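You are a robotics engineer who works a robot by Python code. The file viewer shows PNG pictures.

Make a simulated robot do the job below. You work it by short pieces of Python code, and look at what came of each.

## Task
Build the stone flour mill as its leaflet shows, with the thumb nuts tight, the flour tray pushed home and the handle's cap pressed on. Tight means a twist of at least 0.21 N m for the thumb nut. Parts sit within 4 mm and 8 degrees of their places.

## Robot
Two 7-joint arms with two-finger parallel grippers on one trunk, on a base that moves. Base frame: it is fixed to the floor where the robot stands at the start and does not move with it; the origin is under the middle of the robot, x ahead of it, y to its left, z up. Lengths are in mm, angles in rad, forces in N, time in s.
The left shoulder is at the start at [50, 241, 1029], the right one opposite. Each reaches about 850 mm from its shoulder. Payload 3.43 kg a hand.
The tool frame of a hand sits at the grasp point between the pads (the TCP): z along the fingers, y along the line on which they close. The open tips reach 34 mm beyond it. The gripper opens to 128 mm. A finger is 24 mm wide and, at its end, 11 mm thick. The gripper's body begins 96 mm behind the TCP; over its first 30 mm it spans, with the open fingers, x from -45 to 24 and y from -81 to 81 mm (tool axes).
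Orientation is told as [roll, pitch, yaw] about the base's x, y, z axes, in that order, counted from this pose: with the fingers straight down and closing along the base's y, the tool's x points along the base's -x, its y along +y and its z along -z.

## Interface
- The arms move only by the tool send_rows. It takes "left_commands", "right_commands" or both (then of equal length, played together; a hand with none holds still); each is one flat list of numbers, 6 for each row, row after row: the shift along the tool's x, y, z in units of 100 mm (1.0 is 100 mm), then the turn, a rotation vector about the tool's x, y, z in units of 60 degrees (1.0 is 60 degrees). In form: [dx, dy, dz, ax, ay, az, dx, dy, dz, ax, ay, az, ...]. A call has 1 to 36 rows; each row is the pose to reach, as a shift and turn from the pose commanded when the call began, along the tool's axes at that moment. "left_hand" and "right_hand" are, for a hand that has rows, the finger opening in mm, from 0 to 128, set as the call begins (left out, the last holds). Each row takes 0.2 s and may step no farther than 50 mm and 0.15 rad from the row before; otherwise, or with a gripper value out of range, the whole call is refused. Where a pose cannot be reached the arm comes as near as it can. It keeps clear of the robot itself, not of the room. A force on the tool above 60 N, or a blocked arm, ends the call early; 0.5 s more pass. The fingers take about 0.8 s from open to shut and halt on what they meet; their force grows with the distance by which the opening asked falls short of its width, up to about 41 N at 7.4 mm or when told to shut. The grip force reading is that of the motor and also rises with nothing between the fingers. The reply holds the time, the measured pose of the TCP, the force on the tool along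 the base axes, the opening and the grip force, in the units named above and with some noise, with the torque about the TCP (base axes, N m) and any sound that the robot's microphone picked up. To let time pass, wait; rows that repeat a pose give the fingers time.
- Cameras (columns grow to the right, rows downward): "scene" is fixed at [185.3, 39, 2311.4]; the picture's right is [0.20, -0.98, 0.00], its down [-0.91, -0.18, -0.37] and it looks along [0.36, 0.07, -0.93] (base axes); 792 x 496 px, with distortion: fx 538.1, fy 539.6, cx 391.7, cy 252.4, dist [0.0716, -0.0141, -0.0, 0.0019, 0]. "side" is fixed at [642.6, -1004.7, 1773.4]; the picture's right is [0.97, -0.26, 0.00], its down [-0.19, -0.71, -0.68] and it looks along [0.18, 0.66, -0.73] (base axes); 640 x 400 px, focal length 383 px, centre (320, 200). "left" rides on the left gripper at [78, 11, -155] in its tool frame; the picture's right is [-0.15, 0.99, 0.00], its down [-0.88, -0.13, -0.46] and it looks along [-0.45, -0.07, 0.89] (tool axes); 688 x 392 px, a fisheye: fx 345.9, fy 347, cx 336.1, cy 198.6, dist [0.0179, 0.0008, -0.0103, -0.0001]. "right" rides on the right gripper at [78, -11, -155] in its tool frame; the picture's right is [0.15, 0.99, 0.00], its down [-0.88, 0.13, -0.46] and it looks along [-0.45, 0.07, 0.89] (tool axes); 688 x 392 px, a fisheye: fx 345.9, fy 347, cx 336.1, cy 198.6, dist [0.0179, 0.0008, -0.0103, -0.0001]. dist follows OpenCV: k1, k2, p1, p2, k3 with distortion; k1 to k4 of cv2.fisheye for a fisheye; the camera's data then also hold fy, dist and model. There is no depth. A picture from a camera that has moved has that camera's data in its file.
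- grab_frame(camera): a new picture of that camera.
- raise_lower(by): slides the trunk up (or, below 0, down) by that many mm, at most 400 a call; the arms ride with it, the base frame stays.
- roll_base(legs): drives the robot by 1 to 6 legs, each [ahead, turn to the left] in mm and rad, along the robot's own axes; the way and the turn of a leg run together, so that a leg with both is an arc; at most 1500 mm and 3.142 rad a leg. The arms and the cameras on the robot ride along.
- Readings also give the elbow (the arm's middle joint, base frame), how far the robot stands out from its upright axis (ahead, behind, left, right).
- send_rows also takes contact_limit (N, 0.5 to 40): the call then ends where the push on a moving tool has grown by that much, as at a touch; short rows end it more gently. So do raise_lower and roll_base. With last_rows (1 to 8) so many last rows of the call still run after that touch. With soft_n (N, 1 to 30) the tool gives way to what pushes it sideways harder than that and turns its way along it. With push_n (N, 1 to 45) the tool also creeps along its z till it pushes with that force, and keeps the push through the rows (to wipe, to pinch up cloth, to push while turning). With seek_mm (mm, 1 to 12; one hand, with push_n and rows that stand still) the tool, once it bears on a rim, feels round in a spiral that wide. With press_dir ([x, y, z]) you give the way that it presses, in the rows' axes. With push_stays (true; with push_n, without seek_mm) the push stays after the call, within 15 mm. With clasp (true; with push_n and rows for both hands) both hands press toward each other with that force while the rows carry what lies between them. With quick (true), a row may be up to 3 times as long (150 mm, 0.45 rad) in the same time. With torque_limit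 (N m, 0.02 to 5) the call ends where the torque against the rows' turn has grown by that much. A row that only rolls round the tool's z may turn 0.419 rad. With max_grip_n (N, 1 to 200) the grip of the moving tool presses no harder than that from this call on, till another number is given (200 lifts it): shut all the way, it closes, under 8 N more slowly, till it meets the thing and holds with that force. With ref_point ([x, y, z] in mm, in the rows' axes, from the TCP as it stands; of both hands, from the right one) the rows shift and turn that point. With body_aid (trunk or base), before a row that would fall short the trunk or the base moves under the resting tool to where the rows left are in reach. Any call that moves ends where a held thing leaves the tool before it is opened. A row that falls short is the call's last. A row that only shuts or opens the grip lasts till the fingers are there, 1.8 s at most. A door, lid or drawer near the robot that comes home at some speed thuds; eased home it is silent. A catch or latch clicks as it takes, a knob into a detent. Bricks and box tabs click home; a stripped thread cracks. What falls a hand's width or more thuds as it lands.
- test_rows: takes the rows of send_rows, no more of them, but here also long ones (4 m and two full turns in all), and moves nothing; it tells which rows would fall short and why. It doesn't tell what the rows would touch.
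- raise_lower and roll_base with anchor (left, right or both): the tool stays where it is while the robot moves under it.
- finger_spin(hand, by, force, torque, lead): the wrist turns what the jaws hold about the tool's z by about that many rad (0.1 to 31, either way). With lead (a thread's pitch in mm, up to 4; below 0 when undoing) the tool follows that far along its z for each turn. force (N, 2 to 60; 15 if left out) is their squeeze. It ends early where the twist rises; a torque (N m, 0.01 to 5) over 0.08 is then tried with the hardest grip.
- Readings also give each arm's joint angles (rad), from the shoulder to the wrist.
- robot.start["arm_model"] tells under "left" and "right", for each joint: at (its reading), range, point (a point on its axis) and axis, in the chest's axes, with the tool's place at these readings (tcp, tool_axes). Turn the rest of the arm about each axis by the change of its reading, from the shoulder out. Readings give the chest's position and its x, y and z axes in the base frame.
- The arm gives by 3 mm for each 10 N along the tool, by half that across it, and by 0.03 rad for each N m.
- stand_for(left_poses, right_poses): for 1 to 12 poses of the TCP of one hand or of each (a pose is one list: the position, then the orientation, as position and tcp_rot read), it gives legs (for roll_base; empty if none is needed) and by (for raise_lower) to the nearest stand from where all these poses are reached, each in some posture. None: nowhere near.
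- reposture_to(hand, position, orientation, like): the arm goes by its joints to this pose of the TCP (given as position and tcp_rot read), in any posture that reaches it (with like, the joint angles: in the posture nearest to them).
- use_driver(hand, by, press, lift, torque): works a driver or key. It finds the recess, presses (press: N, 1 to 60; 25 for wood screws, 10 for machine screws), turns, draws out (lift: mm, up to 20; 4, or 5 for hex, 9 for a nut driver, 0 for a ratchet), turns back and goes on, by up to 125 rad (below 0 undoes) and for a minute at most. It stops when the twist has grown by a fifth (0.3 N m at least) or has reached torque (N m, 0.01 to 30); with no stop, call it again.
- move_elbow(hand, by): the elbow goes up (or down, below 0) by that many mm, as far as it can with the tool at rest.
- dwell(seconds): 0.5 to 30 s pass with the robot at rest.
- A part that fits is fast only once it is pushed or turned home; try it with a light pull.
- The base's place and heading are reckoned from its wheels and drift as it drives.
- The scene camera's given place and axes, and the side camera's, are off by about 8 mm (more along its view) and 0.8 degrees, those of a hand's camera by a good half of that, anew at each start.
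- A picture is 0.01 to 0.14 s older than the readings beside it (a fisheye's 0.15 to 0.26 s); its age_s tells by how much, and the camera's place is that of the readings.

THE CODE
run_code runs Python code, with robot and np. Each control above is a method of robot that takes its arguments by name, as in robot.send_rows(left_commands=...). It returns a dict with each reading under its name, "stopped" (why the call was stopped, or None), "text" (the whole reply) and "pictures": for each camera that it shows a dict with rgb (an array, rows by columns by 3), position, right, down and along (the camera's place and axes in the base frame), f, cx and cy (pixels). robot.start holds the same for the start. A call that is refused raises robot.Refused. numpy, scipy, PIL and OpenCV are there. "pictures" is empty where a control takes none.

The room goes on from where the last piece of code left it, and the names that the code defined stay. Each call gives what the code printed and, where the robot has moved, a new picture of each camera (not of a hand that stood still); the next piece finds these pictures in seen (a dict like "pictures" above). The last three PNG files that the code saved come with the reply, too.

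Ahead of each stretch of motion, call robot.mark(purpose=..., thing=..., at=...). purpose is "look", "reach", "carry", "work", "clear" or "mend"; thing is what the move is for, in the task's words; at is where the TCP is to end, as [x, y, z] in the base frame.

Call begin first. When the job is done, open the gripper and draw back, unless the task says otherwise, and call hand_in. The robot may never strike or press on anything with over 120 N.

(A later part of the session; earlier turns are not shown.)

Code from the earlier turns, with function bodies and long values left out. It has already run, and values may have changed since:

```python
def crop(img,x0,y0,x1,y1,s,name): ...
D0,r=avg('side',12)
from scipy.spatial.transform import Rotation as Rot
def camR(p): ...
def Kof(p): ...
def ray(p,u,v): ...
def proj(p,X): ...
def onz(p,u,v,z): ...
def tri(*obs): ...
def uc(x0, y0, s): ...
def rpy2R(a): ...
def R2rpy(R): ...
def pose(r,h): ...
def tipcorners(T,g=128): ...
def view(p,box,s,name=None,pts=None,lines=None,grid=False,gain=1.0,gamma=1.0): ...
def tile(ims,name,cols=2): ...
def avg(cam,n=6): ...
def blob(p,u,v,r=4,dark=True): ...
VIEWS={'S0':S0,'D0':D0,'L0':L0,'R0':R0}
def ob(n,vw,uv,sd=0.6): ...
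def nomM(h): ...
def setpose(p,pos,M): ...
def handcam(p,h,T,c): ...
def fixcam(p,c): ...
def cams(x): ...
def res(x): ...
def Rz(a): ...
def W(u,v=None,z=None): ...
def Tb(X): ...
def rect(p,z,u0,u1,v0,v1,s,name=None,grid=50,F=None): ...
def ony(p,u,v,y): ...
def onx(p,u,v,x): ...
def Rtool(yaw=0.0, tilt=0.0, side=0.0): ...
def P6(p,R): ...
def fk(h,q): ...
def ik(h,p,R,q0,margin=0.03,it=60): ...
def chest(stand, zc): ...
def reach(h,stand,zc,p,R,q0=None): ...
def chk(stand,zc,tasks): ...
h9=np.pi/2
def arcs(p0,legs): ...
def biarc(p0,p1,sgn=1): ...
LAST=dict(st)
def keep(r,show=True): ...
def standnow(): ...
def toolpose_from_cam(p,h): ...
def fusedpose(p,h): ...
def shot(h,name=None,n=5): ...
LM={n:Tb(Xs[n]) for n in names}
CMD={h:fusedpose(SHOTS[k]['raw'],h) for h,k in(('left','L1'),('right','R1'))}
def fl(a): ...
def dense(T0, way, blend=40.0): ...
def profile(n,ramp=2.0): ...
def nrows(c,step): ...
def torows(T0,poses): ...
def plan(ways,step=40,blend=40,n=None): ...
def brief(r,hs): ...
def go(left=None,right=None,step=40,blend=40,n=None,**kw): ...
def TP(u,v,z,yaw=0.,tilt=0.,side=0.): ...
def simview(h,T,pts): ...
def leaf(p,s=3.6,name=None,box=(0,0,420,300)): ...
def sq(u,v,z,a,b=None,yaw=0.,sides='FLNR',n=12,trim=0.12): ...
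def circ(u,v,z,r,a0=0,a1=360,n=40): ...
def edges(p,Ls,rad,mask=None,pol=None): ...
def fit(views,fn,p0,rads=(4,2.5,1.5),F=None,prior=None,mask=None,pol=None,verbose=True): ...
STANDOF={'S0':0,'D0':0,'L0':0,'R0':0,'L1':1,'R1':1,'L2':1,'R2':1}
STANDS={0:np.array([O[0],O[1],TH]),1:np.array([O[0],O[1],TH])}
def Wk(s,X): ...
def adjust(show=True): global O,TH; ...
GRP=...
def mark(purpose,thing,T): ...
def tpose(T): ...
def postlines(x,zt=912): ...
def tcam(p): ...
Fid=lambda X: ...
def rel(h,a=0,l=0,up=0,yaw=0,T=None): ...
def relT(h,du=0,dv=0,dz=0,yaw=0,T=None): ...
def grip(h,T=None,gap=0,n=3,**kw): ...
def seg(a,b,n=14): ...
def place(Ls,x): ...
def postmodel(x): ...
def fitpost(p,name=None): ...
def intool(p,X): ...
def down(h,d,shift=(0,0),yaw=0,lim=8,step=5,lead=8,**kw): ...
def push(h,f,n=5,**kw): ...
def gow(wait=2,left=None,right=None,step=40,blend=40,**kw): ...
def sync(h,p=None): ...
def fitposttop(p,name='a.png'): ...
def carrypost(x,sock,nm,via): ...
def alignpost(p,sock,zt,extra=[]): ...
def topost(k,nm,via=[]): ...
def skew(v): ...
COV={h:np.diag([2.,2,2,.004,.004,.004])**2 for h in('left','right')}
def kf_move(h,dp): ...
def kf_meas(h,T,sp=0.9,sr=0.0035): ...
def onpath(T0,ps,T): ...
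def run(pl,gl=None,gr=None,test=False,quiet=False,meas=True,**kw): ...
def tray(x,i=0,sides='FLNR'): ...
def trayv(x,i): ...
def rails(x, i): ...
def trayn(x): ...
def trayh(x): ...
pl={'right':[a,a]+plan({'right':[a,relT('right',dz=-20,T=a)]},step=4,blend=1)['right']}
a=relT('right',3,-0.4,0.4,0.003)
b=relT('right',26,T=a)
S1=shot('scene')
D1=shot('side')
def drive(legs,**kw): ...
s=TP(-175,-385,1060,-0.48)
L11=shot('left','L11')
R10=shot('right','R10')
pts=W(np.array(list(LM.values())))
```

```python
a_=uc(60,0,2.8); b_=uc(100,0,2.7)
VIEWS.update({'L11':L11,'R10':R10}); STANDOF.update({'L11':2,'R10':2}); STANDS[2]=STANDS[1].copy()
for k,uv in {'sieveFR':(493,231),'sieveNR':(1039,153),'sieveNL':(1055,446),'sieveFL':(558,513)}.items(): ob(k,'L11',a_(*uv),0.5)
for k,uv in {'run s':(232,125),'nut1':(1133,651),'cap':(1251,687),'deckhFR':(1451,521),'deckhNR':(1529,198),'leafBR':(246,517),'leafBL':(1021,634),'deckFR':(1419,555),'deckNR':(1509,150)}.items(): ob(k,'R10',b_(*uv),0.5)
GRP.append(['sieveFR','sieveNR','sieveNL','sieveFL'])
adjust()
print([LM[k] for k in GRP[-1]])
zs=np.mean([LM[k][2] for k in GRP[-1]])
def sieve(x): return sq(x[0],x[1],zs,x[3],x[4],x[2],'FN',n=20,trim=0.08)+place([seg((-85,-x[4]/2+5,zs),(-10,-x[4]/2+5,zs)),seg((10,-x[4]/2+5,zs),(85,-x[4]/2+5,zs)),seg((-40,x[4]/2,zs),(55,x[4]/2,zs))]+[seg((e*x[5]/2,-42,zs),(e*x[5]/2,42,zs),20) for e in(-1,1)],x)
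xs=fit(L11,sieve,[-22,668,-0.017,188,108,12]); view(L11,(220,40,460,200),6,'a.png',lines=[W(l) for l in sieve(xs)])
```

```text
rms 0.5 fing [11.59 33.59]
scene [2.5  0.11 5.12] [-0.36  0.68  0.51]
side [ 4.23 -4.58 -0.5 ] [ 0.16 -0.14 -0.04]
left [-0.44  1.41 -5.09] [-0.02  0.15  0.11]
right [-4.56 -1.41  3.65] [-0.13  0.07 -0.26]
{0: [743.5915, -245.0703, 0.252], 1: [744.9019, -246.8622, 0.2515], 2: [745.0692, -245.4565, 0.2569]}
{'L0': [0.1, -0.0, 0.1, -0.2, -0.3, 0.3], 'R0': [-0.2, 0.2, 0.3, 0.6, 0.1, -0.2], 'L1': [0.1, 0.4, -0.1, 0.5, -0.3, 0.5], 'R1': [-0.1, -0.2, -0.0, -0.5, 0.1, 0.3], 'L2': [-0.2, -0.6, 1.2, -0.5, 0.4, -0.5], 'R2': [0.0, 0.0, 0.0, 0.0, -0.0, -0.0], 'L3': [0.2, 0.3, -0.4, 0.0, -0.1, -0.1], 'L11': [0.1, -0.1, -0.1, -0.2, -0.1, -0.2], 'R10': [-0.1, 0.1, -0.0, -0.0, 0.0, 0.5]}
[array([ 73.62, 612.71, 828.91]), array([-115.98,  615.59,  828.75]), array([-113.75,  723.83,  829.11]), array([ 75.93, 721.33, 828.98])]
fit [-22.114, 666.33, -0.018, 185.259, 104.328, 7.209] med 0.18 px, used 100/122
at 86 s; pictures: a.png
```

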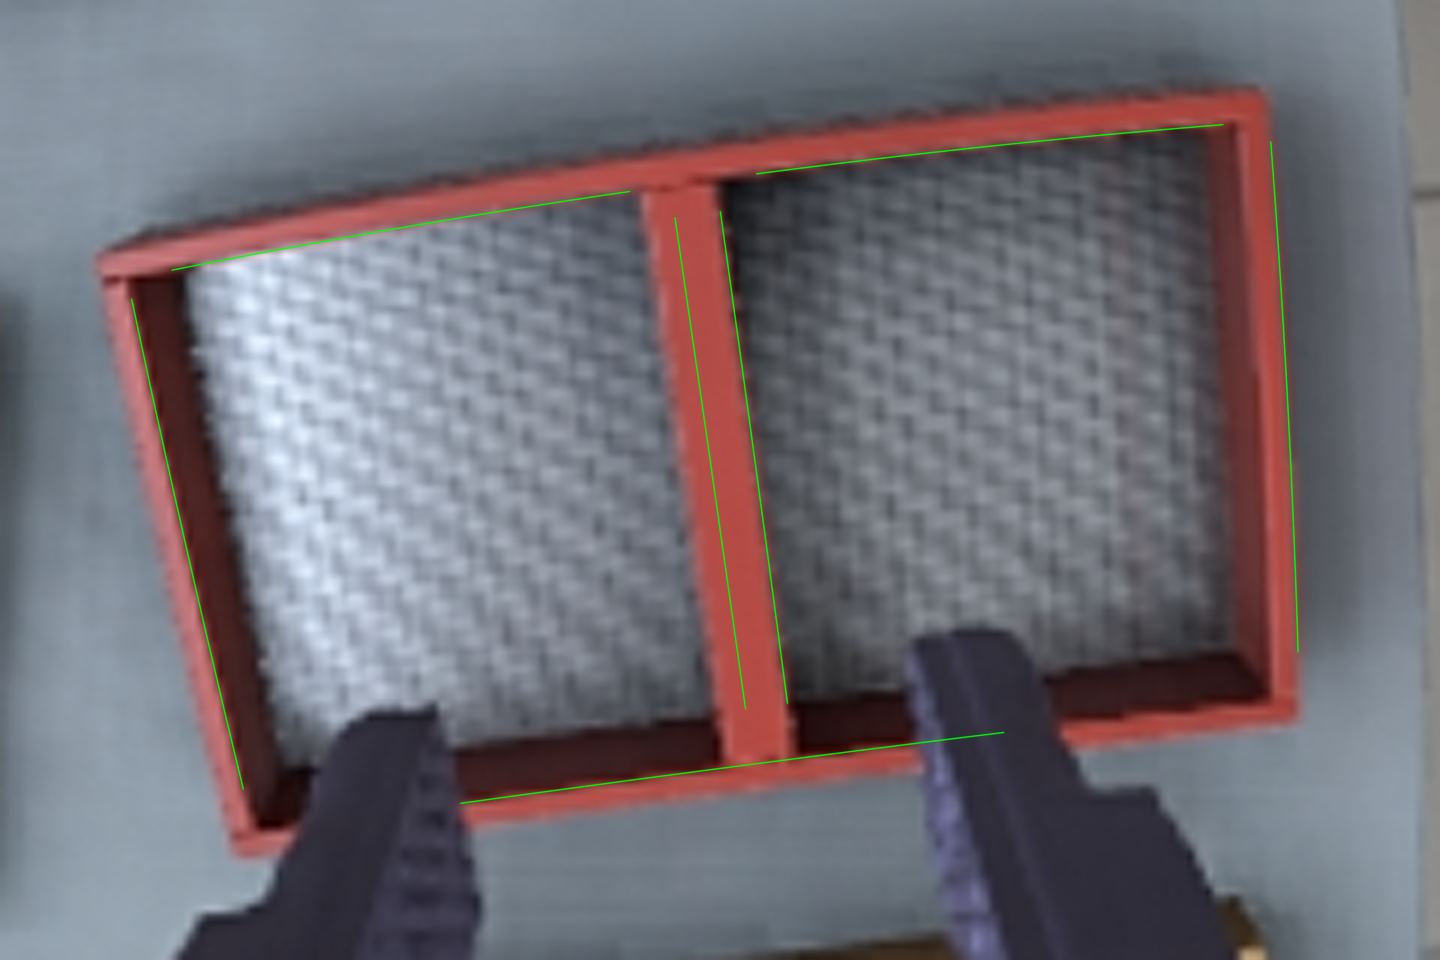

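```python
xs=fit(L11,sieve,[-20,668.4,-0.018,190,109,12],rads=(1.5,1.2))
g=TP(xs[0],xs[1],846,h9+xs[2]); mark('reach','sieve',g)
go([TP(xs[0],xs[1],900,h9+xs[2]),g],gl=34,step=32)
L12=shot('left','L12')
# the sieve in the hand's upright axes: its length lies left/right
def sieveh(x):
    R=Rot.from_rotvec([x[6],x[7],x[2]]).as_matrix(); a,b=x[4]/2,x[3]/2
    Ls=[seg((-a+5,e*12,0),(-a+5,e*85,0),20) for e in(-1,1)]+[seg((-a+8,e*b,0),(25,e*b,0),20) for e in(-1,1)]+[seg((-a+8,e*(b-5),0),(25,e*(b-5),0),20) for e in(-1,1)]+[seg((-a+8,e*6,0),(-22,e*6,0),12) for e in(-1,1)]+[seg((a,e*50,0),(a,e*85,0),12) for e in(-1,1)]
    return [l@R.T+[x[0],x[1],x[5]] for l in Ls]
c=intool(L12,[xs[0],xs[1],zs]); print(c)
xh=fit(tcam(L12),sieveh,[c[0],c[1],0,190,109,c[2],0,0],F=Fid,rads=(3,2,1.5),prior=[3,3,.03,1,1,1,.01,.01])
view(tcam(L12),(120,30,560,290),3.5,'a.png',lines=[Fid(l) for l in sieveh(xh)])
```

```text
fit [-19.723, 668.517, -0.019, 189.836, 108.842, 12.185] med 0.13 px, used 119/122
t=87.5 stopped=None
 l T[-21.1 669.2 846. ] err[-1.4  0.7  0. ] rot[2. 4. 2.] F[-1.8 -0.6  0.4] M[-0.05 -0.04  0.01] gap 34.2 grip 0.1 q[ 1.61  1.58 -1.91  1.69 -1.61  1.27 -1.47]
 left joints allow a turn about the tool's z of: [1.396, -4.363]
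[ -0.7   -1.57 -17.18]
fit [0.79, -0.681, 0.002, 189.154, 111.327, -19.275, -0.012, 0.001] med 0.27 px, used 65/168
at 87 s; pictures: scene, left, side, a.png
```

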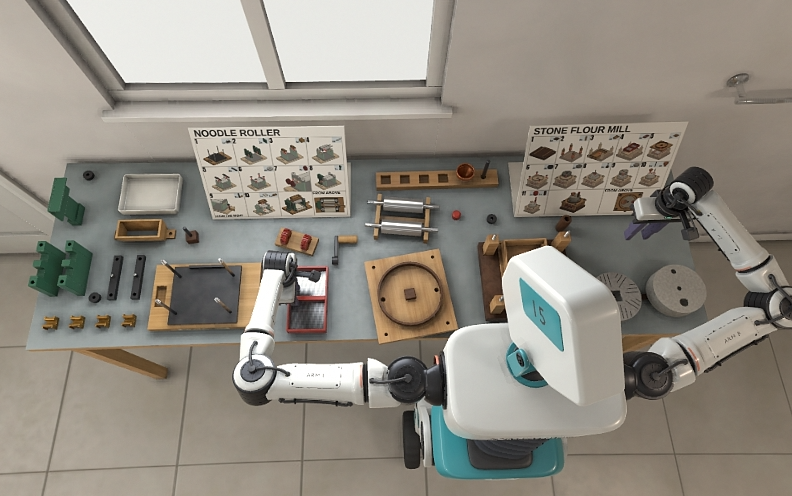

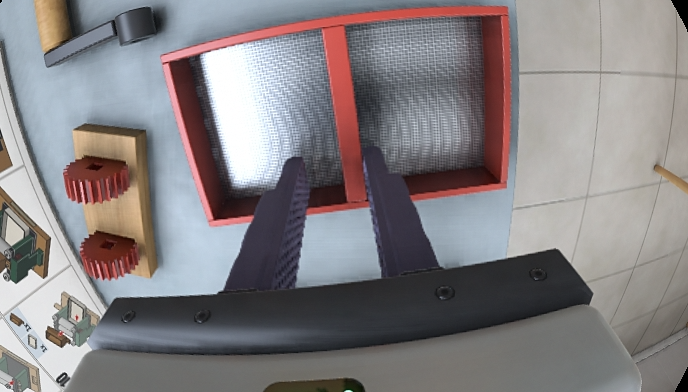

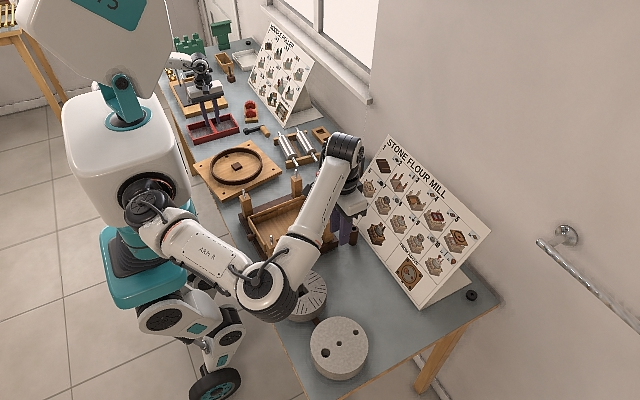

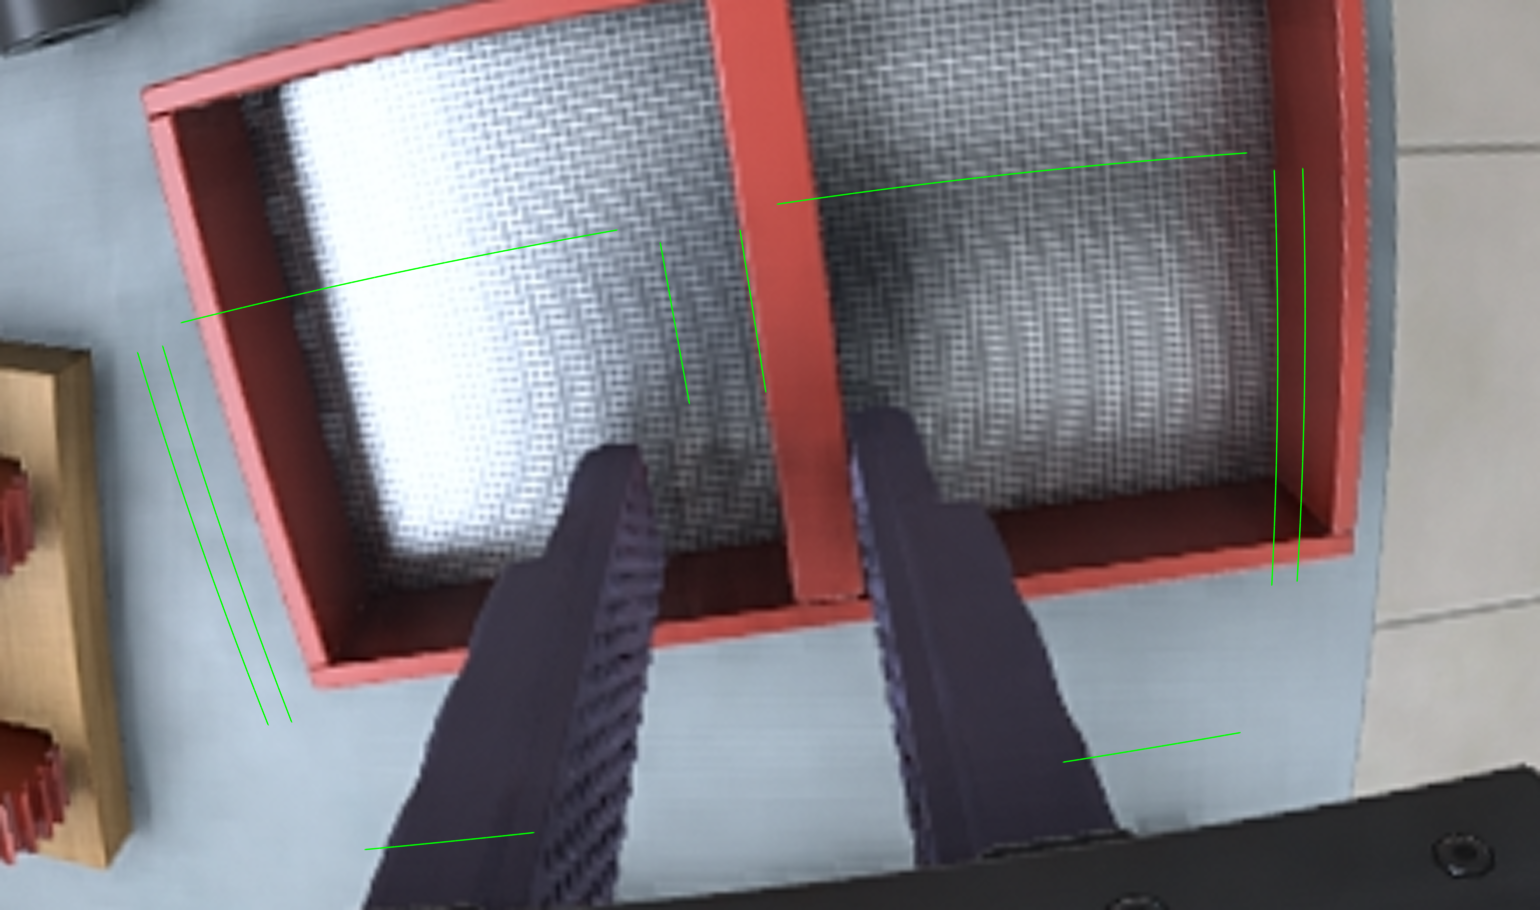

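```python
S2=shot('scene',n=8); D2=shot('side',n=8)
tile([view(S1,(230,220,390,350),5),view(S2,(230,220,390,350),5),view(D0,(165,80,275,160),7),view(D2,(165,80,275,160),7)],'a.png')
pts=W(np.array(list(LM.values())))
tile([rect(L11,815,-200,230,520,820,2.4),rect(L12,815,-200,230,520,820,2.4)],'b.png')
print(LAST['text']); print(L12['raw']['age_s'])
```

```text
time: 87.5
left_position: [554.6, 396.4, 846.0]
left_tcp_rot: [0.004, -0.002, 1.81]
left_contact_force: [-1.6, -1.0, 0.4]
left_torque: [-0.04, -0.05, 0.01]
left_finger_gap: 34.2
left_grip_force: 0.1
left_joint angles: [1.606, 1.583, -1.911, 1.689, -1.609, 1.274, -1.47]
left_elbow: [272.5, 337.3, 1169.4]
right_position: [843.6, -463.3, 1062.1]
right_tcp_rot: [-0.002, -0.004, 0.256]
right_contact_force: [-0.2, -0.9, -0.3]
right_torque: [0.02, -0.06, -0.03]
right_finger_gap: 32.1
right_grip_force: 0.0
right_joint angles: [1.778, 1.197, -1.442, 1.827, -1.415, 1.862, -2.491]
right_elbow: [652.4, -677.5, 1209.0]
left joints allow a turn about the tool's z of: [1.396, -4.363]
trunk travel left (down, up): [-350.0, 51.0]
robot x, y, heading: [349.1, -213.4, 0.248]
stands out: [465.0, 280.0, 601.0, 586.0]
chest position: [348.1, -213.4, 1178.7]
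chest axes: [[0.9688, 0.2479, 0.0001], [-0.2479, 0.9688, 0.0001], [-0.0001, -0.0001, 1.0]]
0.202
at 87 s; pictures: a.png, b.png
```

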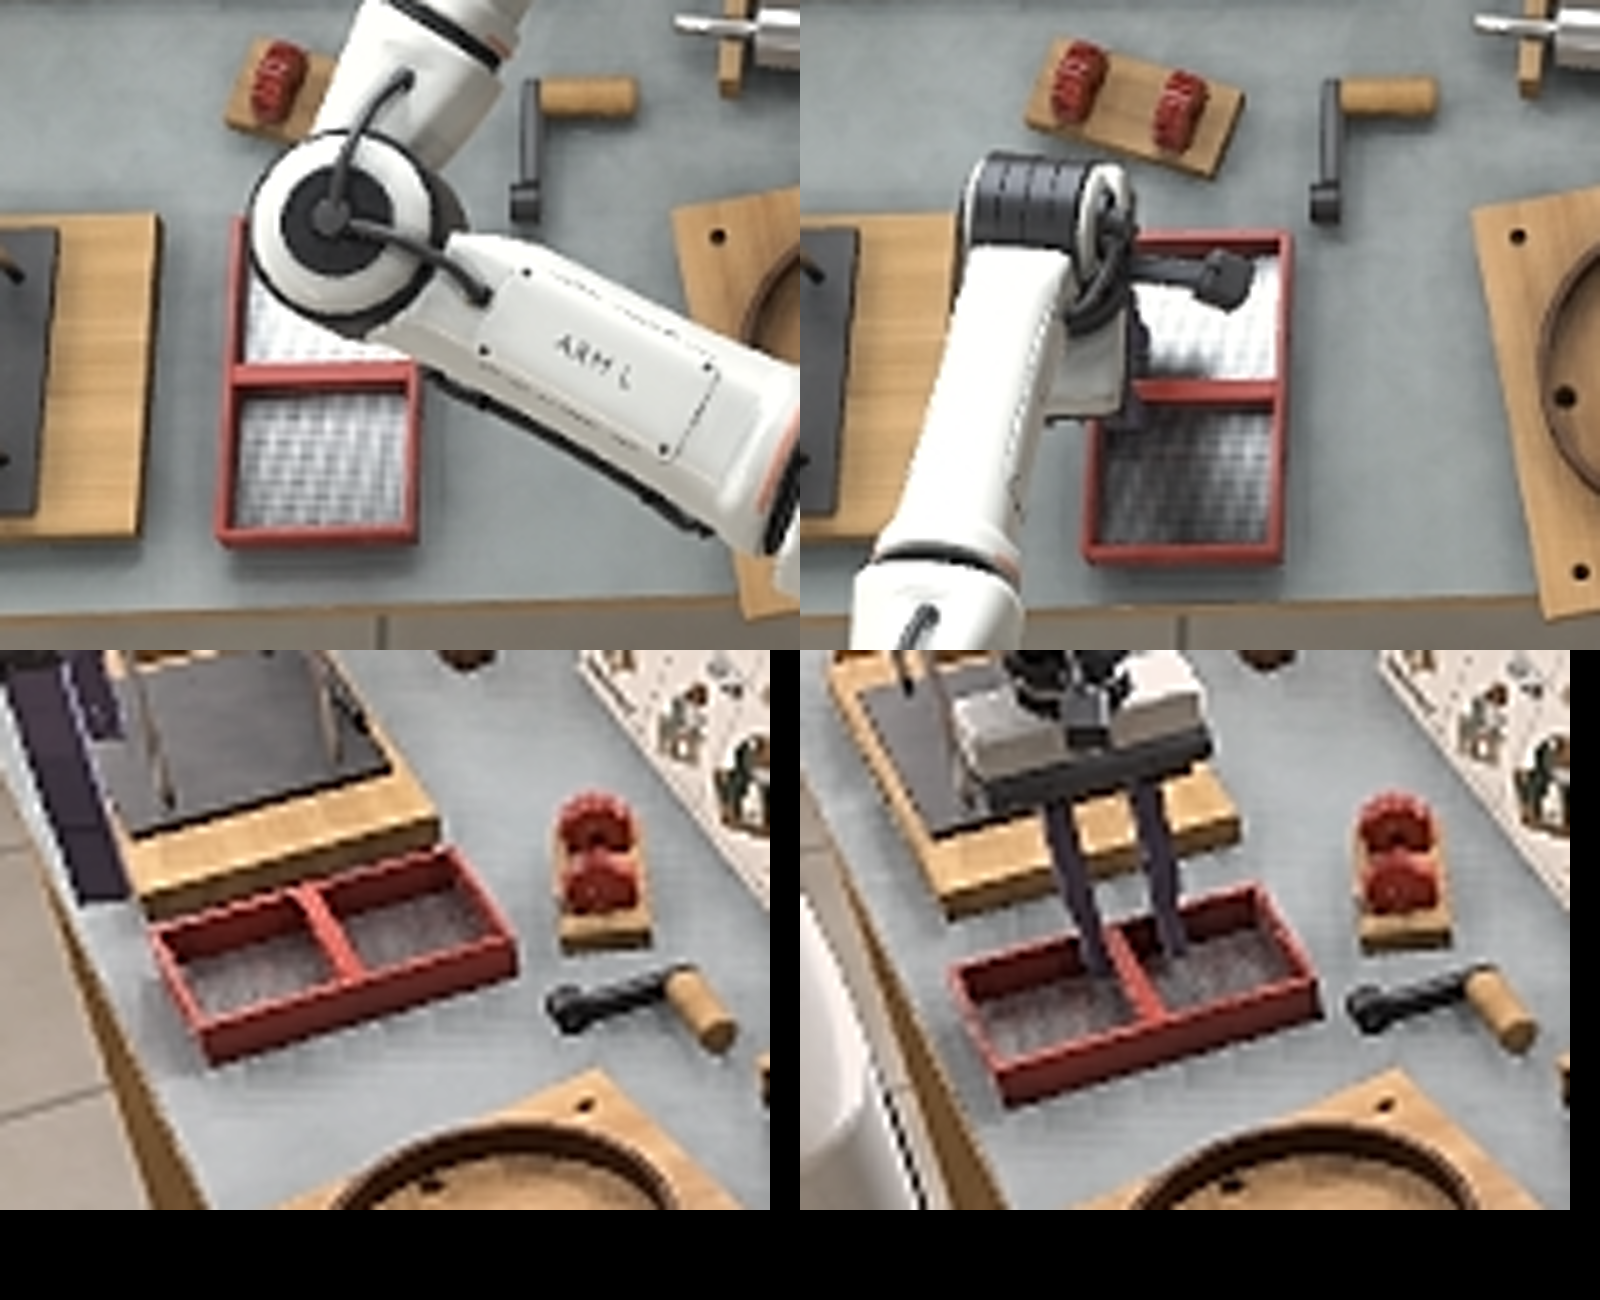

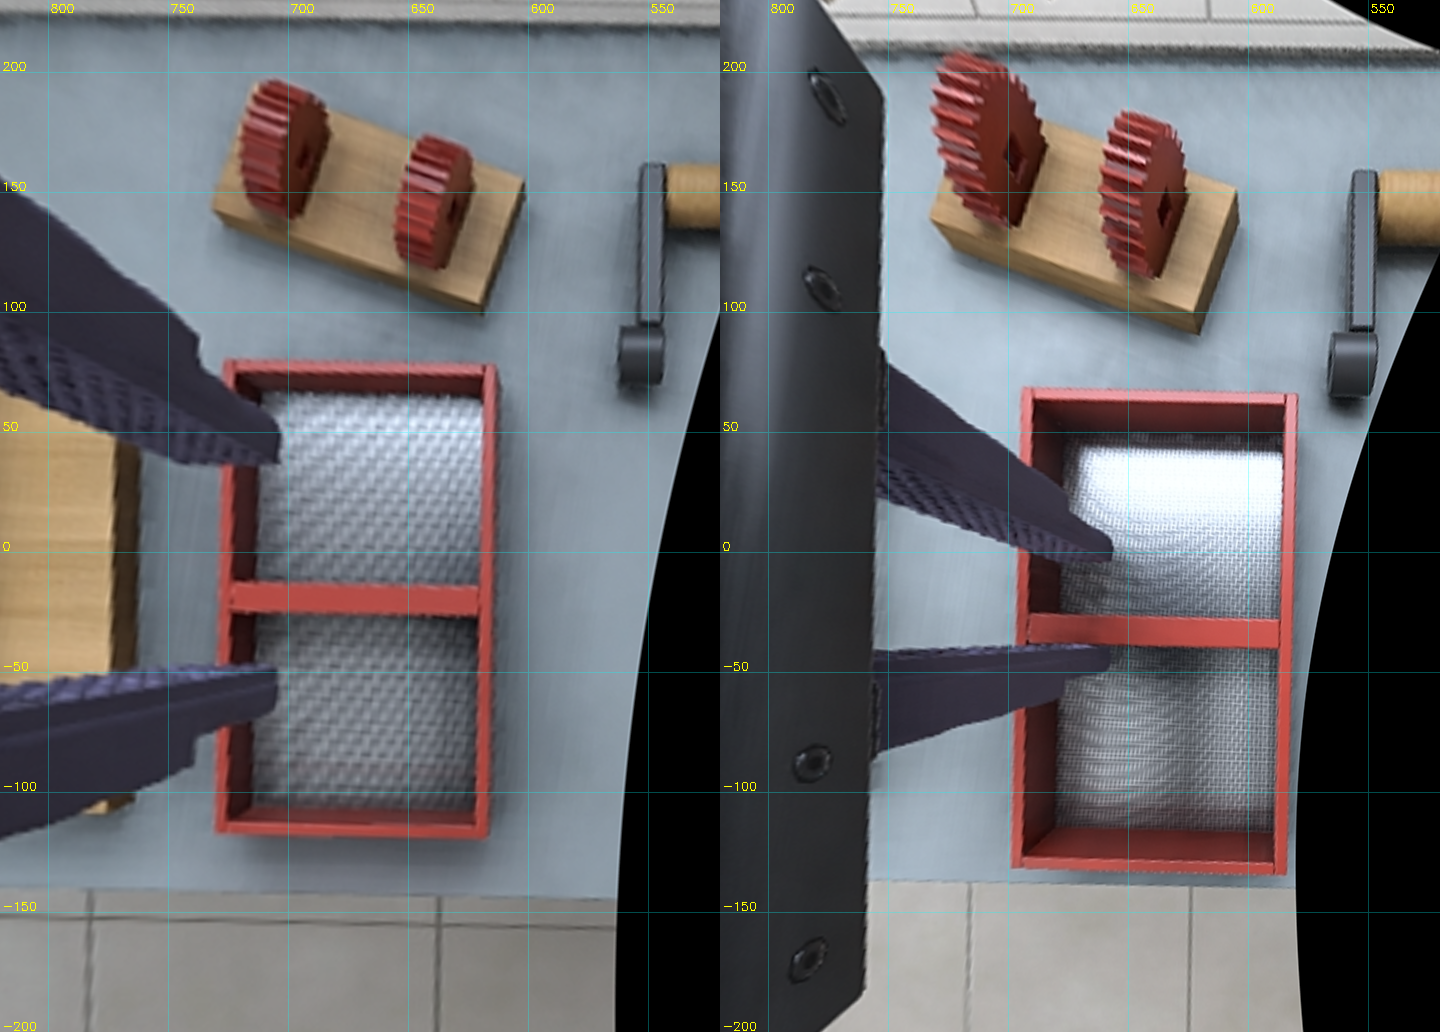

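```python
def sieveh(x,amax=25):
    R=Rot.from_rotvec([x[6],x[7],x[2]]).as_matrix(); a,b=x[4]/2,x[3]/2
    Ls=[seg((-a+5,e*12,0),(-a+5,e*85,0),20) for e in(-1,1)]+[seg((-a+8,e*b,0),(amax,e*b,0),20) for e in(-1,1)]+[seg((-a+8,e*(b-5),0),(amax,e*(b-5),0),20) for e in(-1,1)]+[seg((-a+8,e*6,0),(-22,e*6,0),12) for e in(-1,1)]+[seg((a,e*55,0),(a,e*85,0),12) for e in(-1,1)]
    return [l@R.T+[x[0],x[1],x[5]] for l in Ls]
cs=[intool(L12,Tb(onz(L12,*uc(120,30,3.5)(*uv),zs))) for uv in((141,92),(313,688),(1353,553))]; print(cs)
c0=(cs[0]+cs[2])/2
xh=fit(tcam(L12),lambda x:sieveh(x),[c0[0],c0[1],0,190,109,c0[2],0,0],F=Fid,rads=(2,1.5),prior=[3,3,.03,.3,.3,2,.01,.01])
a1=view(tcam(L12),(120,0,560,260),2.6,lines=[Fid(l) for l in sieveh(xh)])
T=rel('left',xh[0],xh[1],0,xh[2]); mark('mend','sieve',T)
go([rel('left',xh[0]*0.3,xh[1]*0.6),T],step=14,blend=5)
L13=shot('left','L13')
xh=fit(tcam(L13),lambda x:sieveh(x),[0,0,0,190,109,xh[5],0,0],F=Fid,rads=(3,2,1.5),prior=[3,3,.03,.3,.3,2,.01,.01])
tile([a1,view(tcam(L13),(120,30,560,290),2.6,lines=[Fid(l) for l in sieveh(xh)])],'a.png',1)
```

```text
[array([-87.16, -81.48, -16.75]), array([ 18.81, -82.58, -16.86]), array([ 20.09, 103.59, -17.65])]
fit [-30.107, 10.953, -0.004, 199.744, 114.259, -30.183, -0.011, 0.002] med 0.19 px, used 105/168
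t=88.5 stopped=None
 l T[-32.9 638.6 846.6] err[-0.8 -0.5  0.6] rot[ 4. -0. -1.] F[-0.2  0.3  0.4] M[-0.01  0.01 -0.02] gap 34.1 grip 0.0 q[ 1.59  1.61 -1.9   1.82 -1.66  1.27 -1.36]
 left joints allow a turn about the tool's z of: [1.571, -4.363]
fit [0.456, 0.209, 0.002, 190.013, 108.999, -30.969, 0.015, 0.014] med 0.21 px, used 72/168
at 89 s; pictures: scene, left, side, a.png
```

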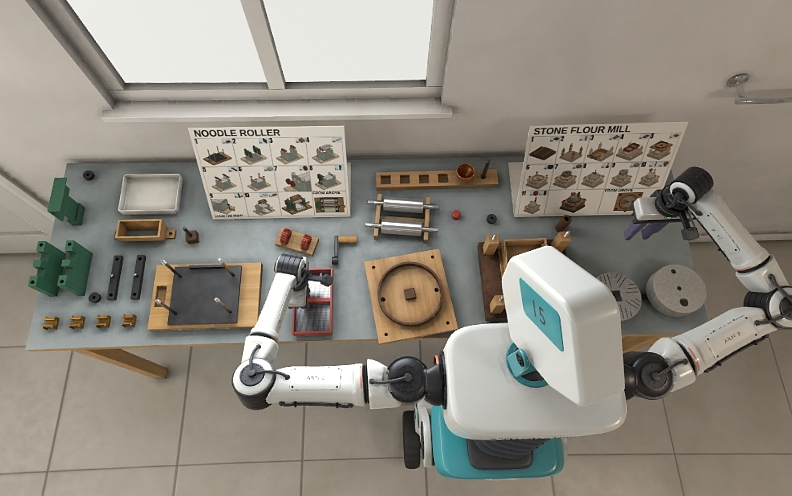

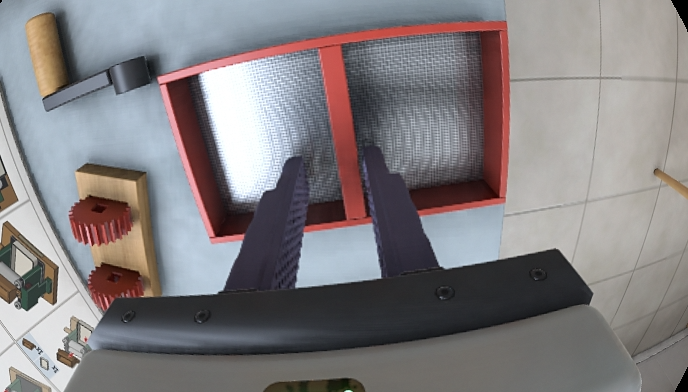

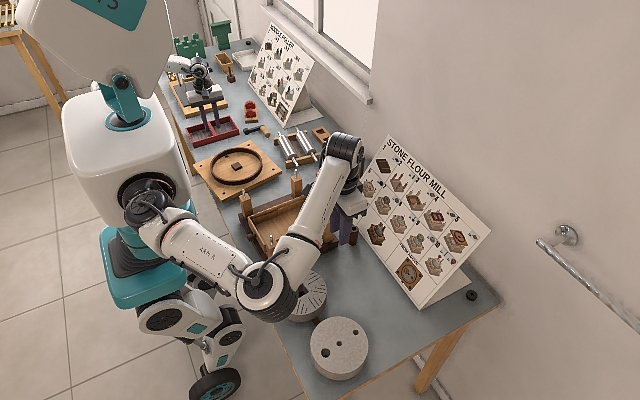

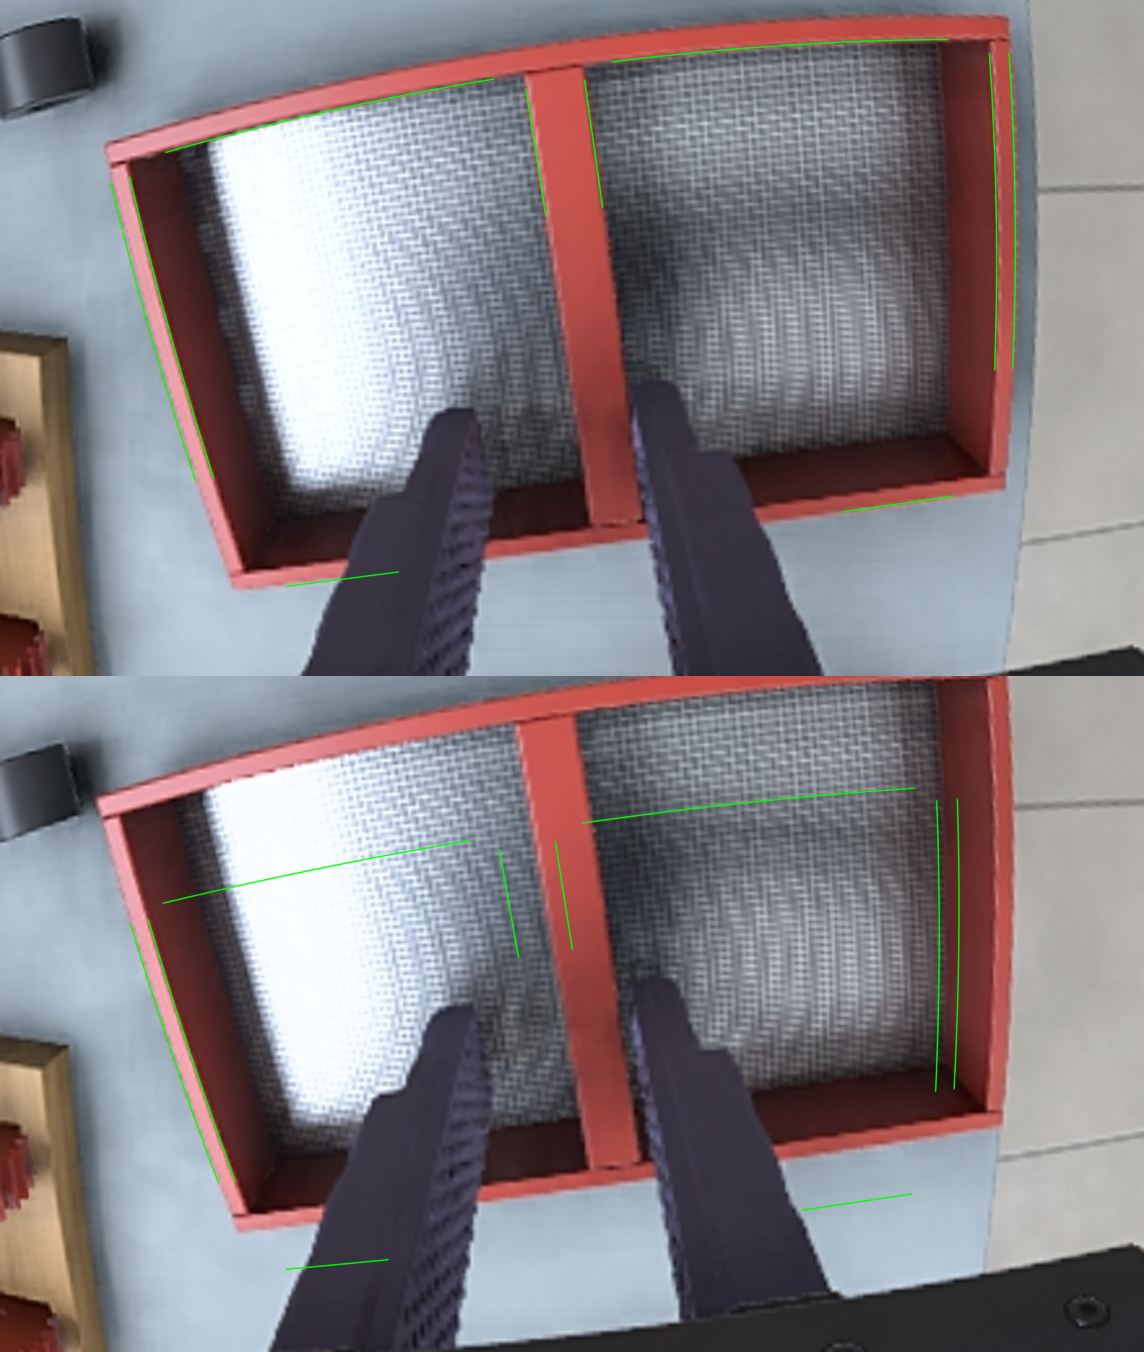

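```python
def wait(t=0.5,hs=()):
    r=keep(robot.dwell(seconds=t),False)
    for h in hs:
        if np.linalg.norm(r[h+'_contact_force'])<3.5: kf_meas(h,pose(r,h))
    return r
r=wait(0.7,['left']); L14=shot('left','L14')
print(np.abs(L14['rgb'].astype(int)-L13['rgb']).mean())
def fitsieve(p,c0,name='a.png',box=(120,10,560,270),rads=(4,2,1.5)):
    y=fit(tcam(p),lambda y:sieveh([y[0],y[1],y[2],190,109,y[3],y[4],y[5]]),[c0[0],c0[1],0,c0[2],0,0],F=Fid,rads=rads,prior=[9,9,.05,3,.02,.02])
    x=[y[0],y[1],y[2],190,109,y[3],y[4],y[5]]; view(tcam(p),box,3.5,name,lines=[Fid(l) for l in sieveh(x)]); return y
cs=[intool(L14,Tb(onz(L14,*uv,zs))) for uv in((157.3,77.5),(211,243),(505,203))]; print(cs)
y=fitsieve(L14,(cs[0]+cs[2])/2,rads=(2.5,1.5))
```

```text
8.854421274323682
[array([-76.1 , -86.  , -16.27]), array([ 31.07, -85.46, -16.63]), array([ 30.66, 103.48, -17.35])]
fit [-21.646, 7.802, 0.007, -17.073, -0.006, 0.01] med 0.28 px, used 133/168
at 89 s; pictures: scene, side, a.png
```

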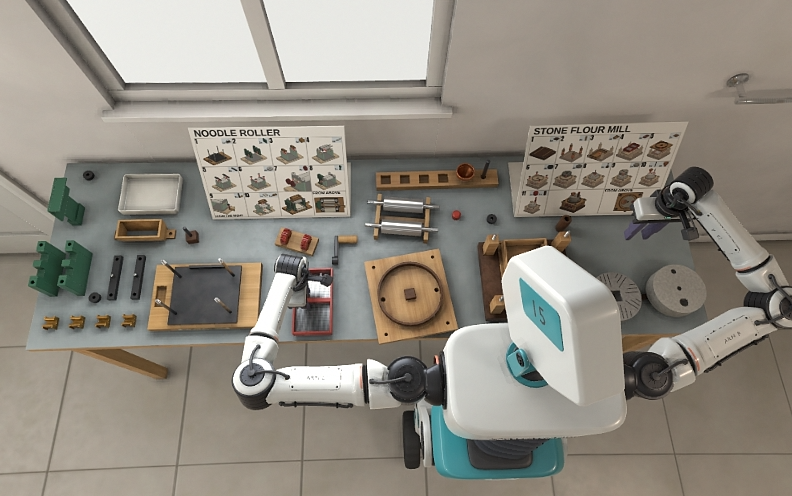

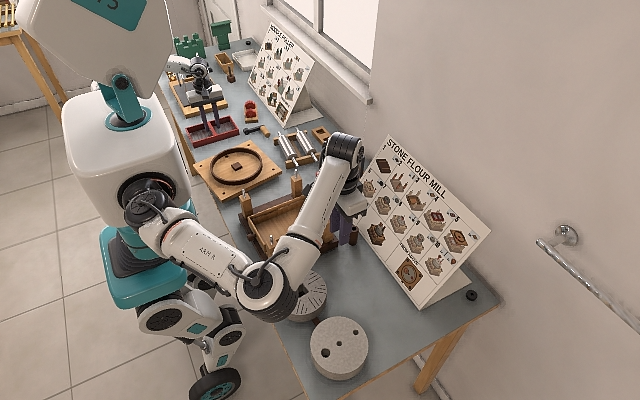

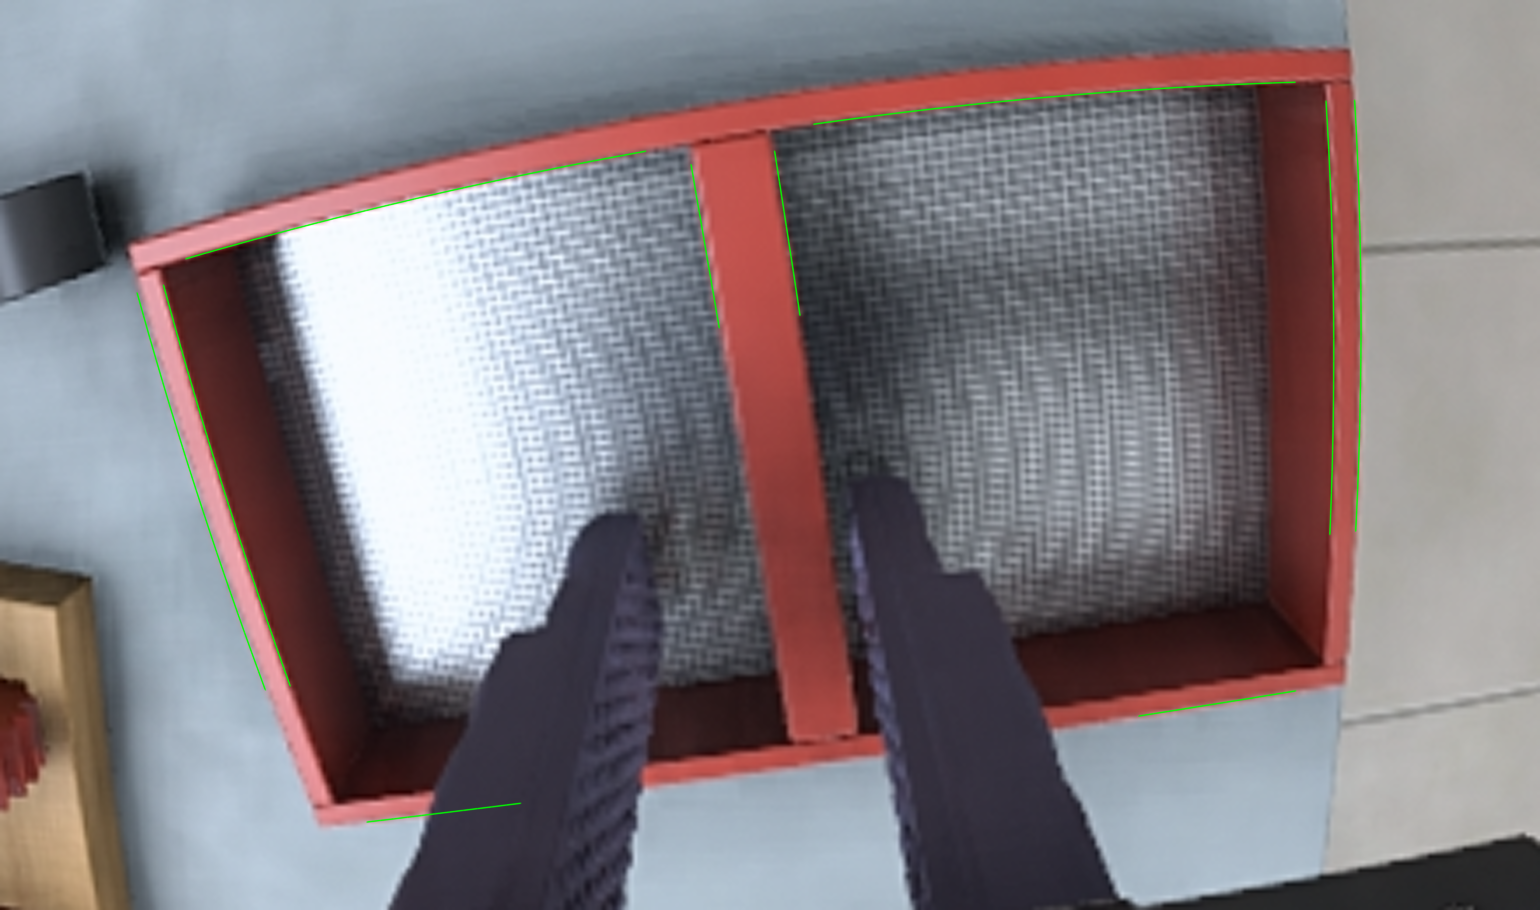

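```python
T=rel('left',y[0],y[1],0,y[2]*0.5); mark('reach','sieve',T)
go([T],step=14)
r=grip('left',n=4)
L15=shot('left','L15'); y=fitsieve(L15,(0,0,-17))
```

```text
t=90.0 stopped=None
 l T[-41.1 617.3 846.7] err[-0.2 -0.1  0.5] rot[ 4. -0. -4.] F[-0.9 -0.1  0.4] M[-0.    0.02  0.  ] gap 34.1 grip 0.1 q[ 1.58  1.62 -1.89  1.91 -1.68  1.28 -1.29]
 left joints allow a turn about the tool's z of: [1.571, -4.189]
t=91.6 stopped=None
 l T[-40.8 617.4 846.6] err[ 0.1 -0.1  0.3] rot[-4. -1.  4.] F[ 0.7 -0.3  0.3] M[0.08 0.01 0.01] gap 10.9 grip 40.5 q[ 1.58  1.62 -1.89  1.9  -1.67  1.28 -1.29]
 left joints allow a turn about the tool's z of: [1.571, -4.189]
fit [-0.254, 0.083, -0.002, -18.153, -0.009, 0.005] med 0.29 px, used 116/168
at 92 s; pictures: scene, left, side, a.png
```

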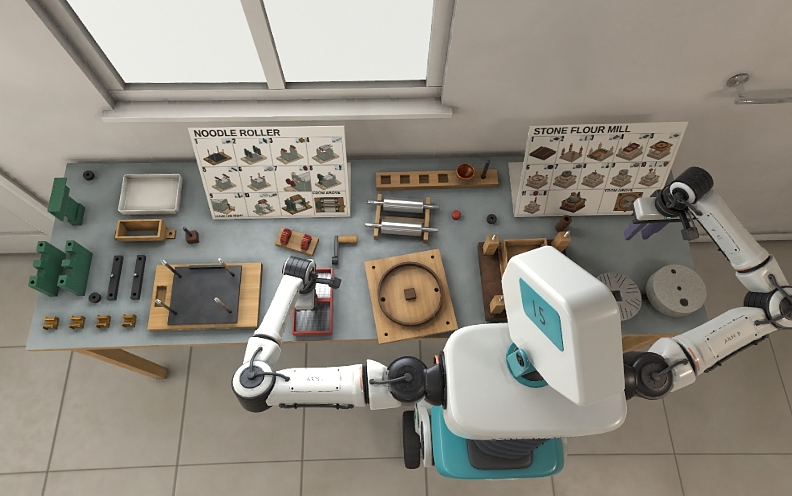

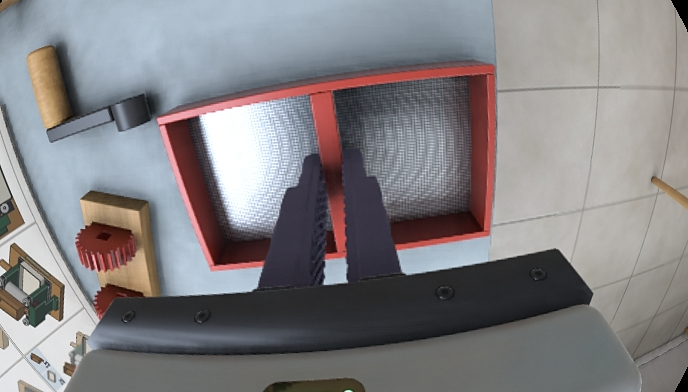

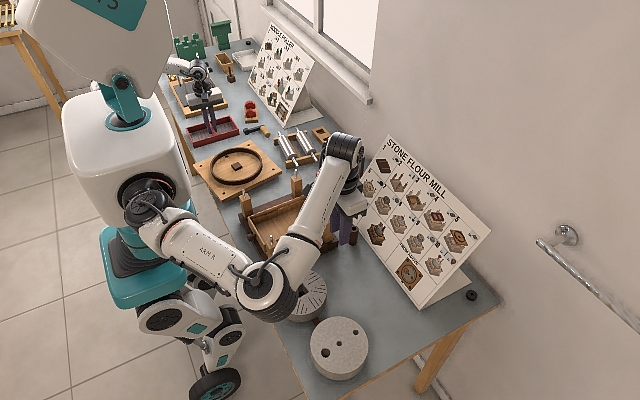

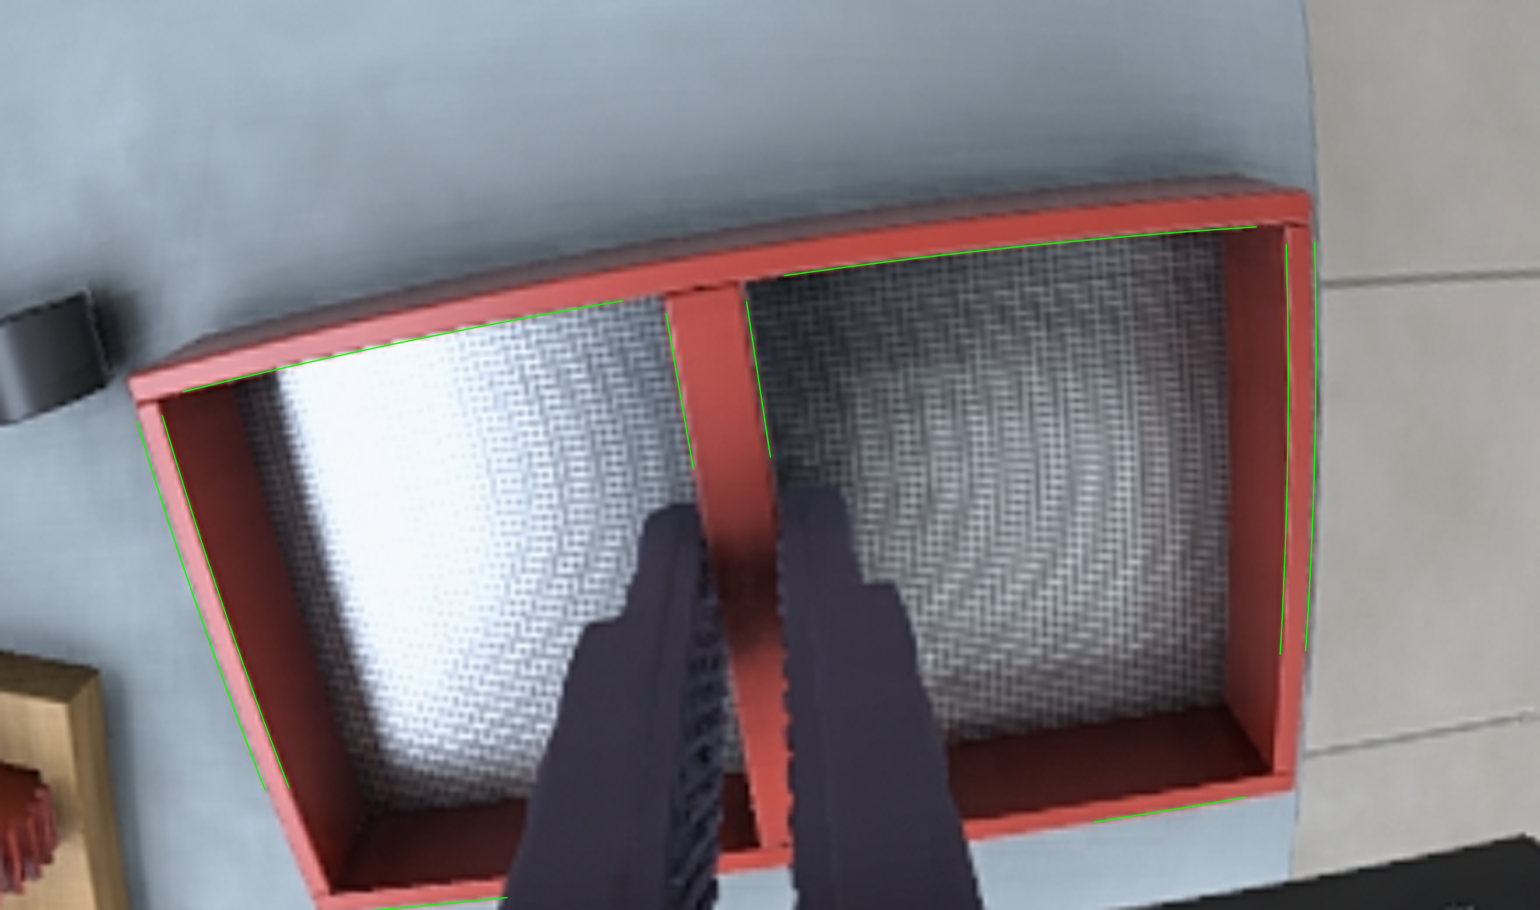

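```python
pre=TP(1,0,938,h9); mark('carry','sieve',pre)
w=[relT('left',dz=120),TP(-10,330,1025,h9),TP(1,0,1025,h9),pre]
go(w,step=40,blend=50); wait(0.5,['left'])
L16=shot('left','L16',8); y=fitsieve(L16,(0,0,-18),'b.png'); print(tpose(L16['T'])*[1,1,1,1e3,1e3,1e3])
ZT=873.7
view(L16,(120,10,560,290),3.5,'a.png',lines=[W(l) for l in sq(1,0,ZT,206,126)+sq(1,0,ZT,191,111)])
```

```text
t=96.6 stopped=None
 l T[  2.1  -2.5 940.2] err[ 1.1 -2.5  2.2] rot[-5. -3.  0.] F[ 0.2 -0.4 -1.2] M[0.   0.   0.02] gap 10.9 grip 40.5 q[ 1.72 -0.18 -1.74  1.39 -1.39  1.4  -0.02]
 left joints allow a turn about the tool's z of: [2.967, -3.142]
fit [-0.028, -0.183, -0.002, -18.375, -0.003, -0.006] med 0.30 px, used 133/168
[   1.7    -2.6   939.68   -3.09    4.98 1570.22]
at 97 s; pictures: scene, left, side, b.png, a.png
```

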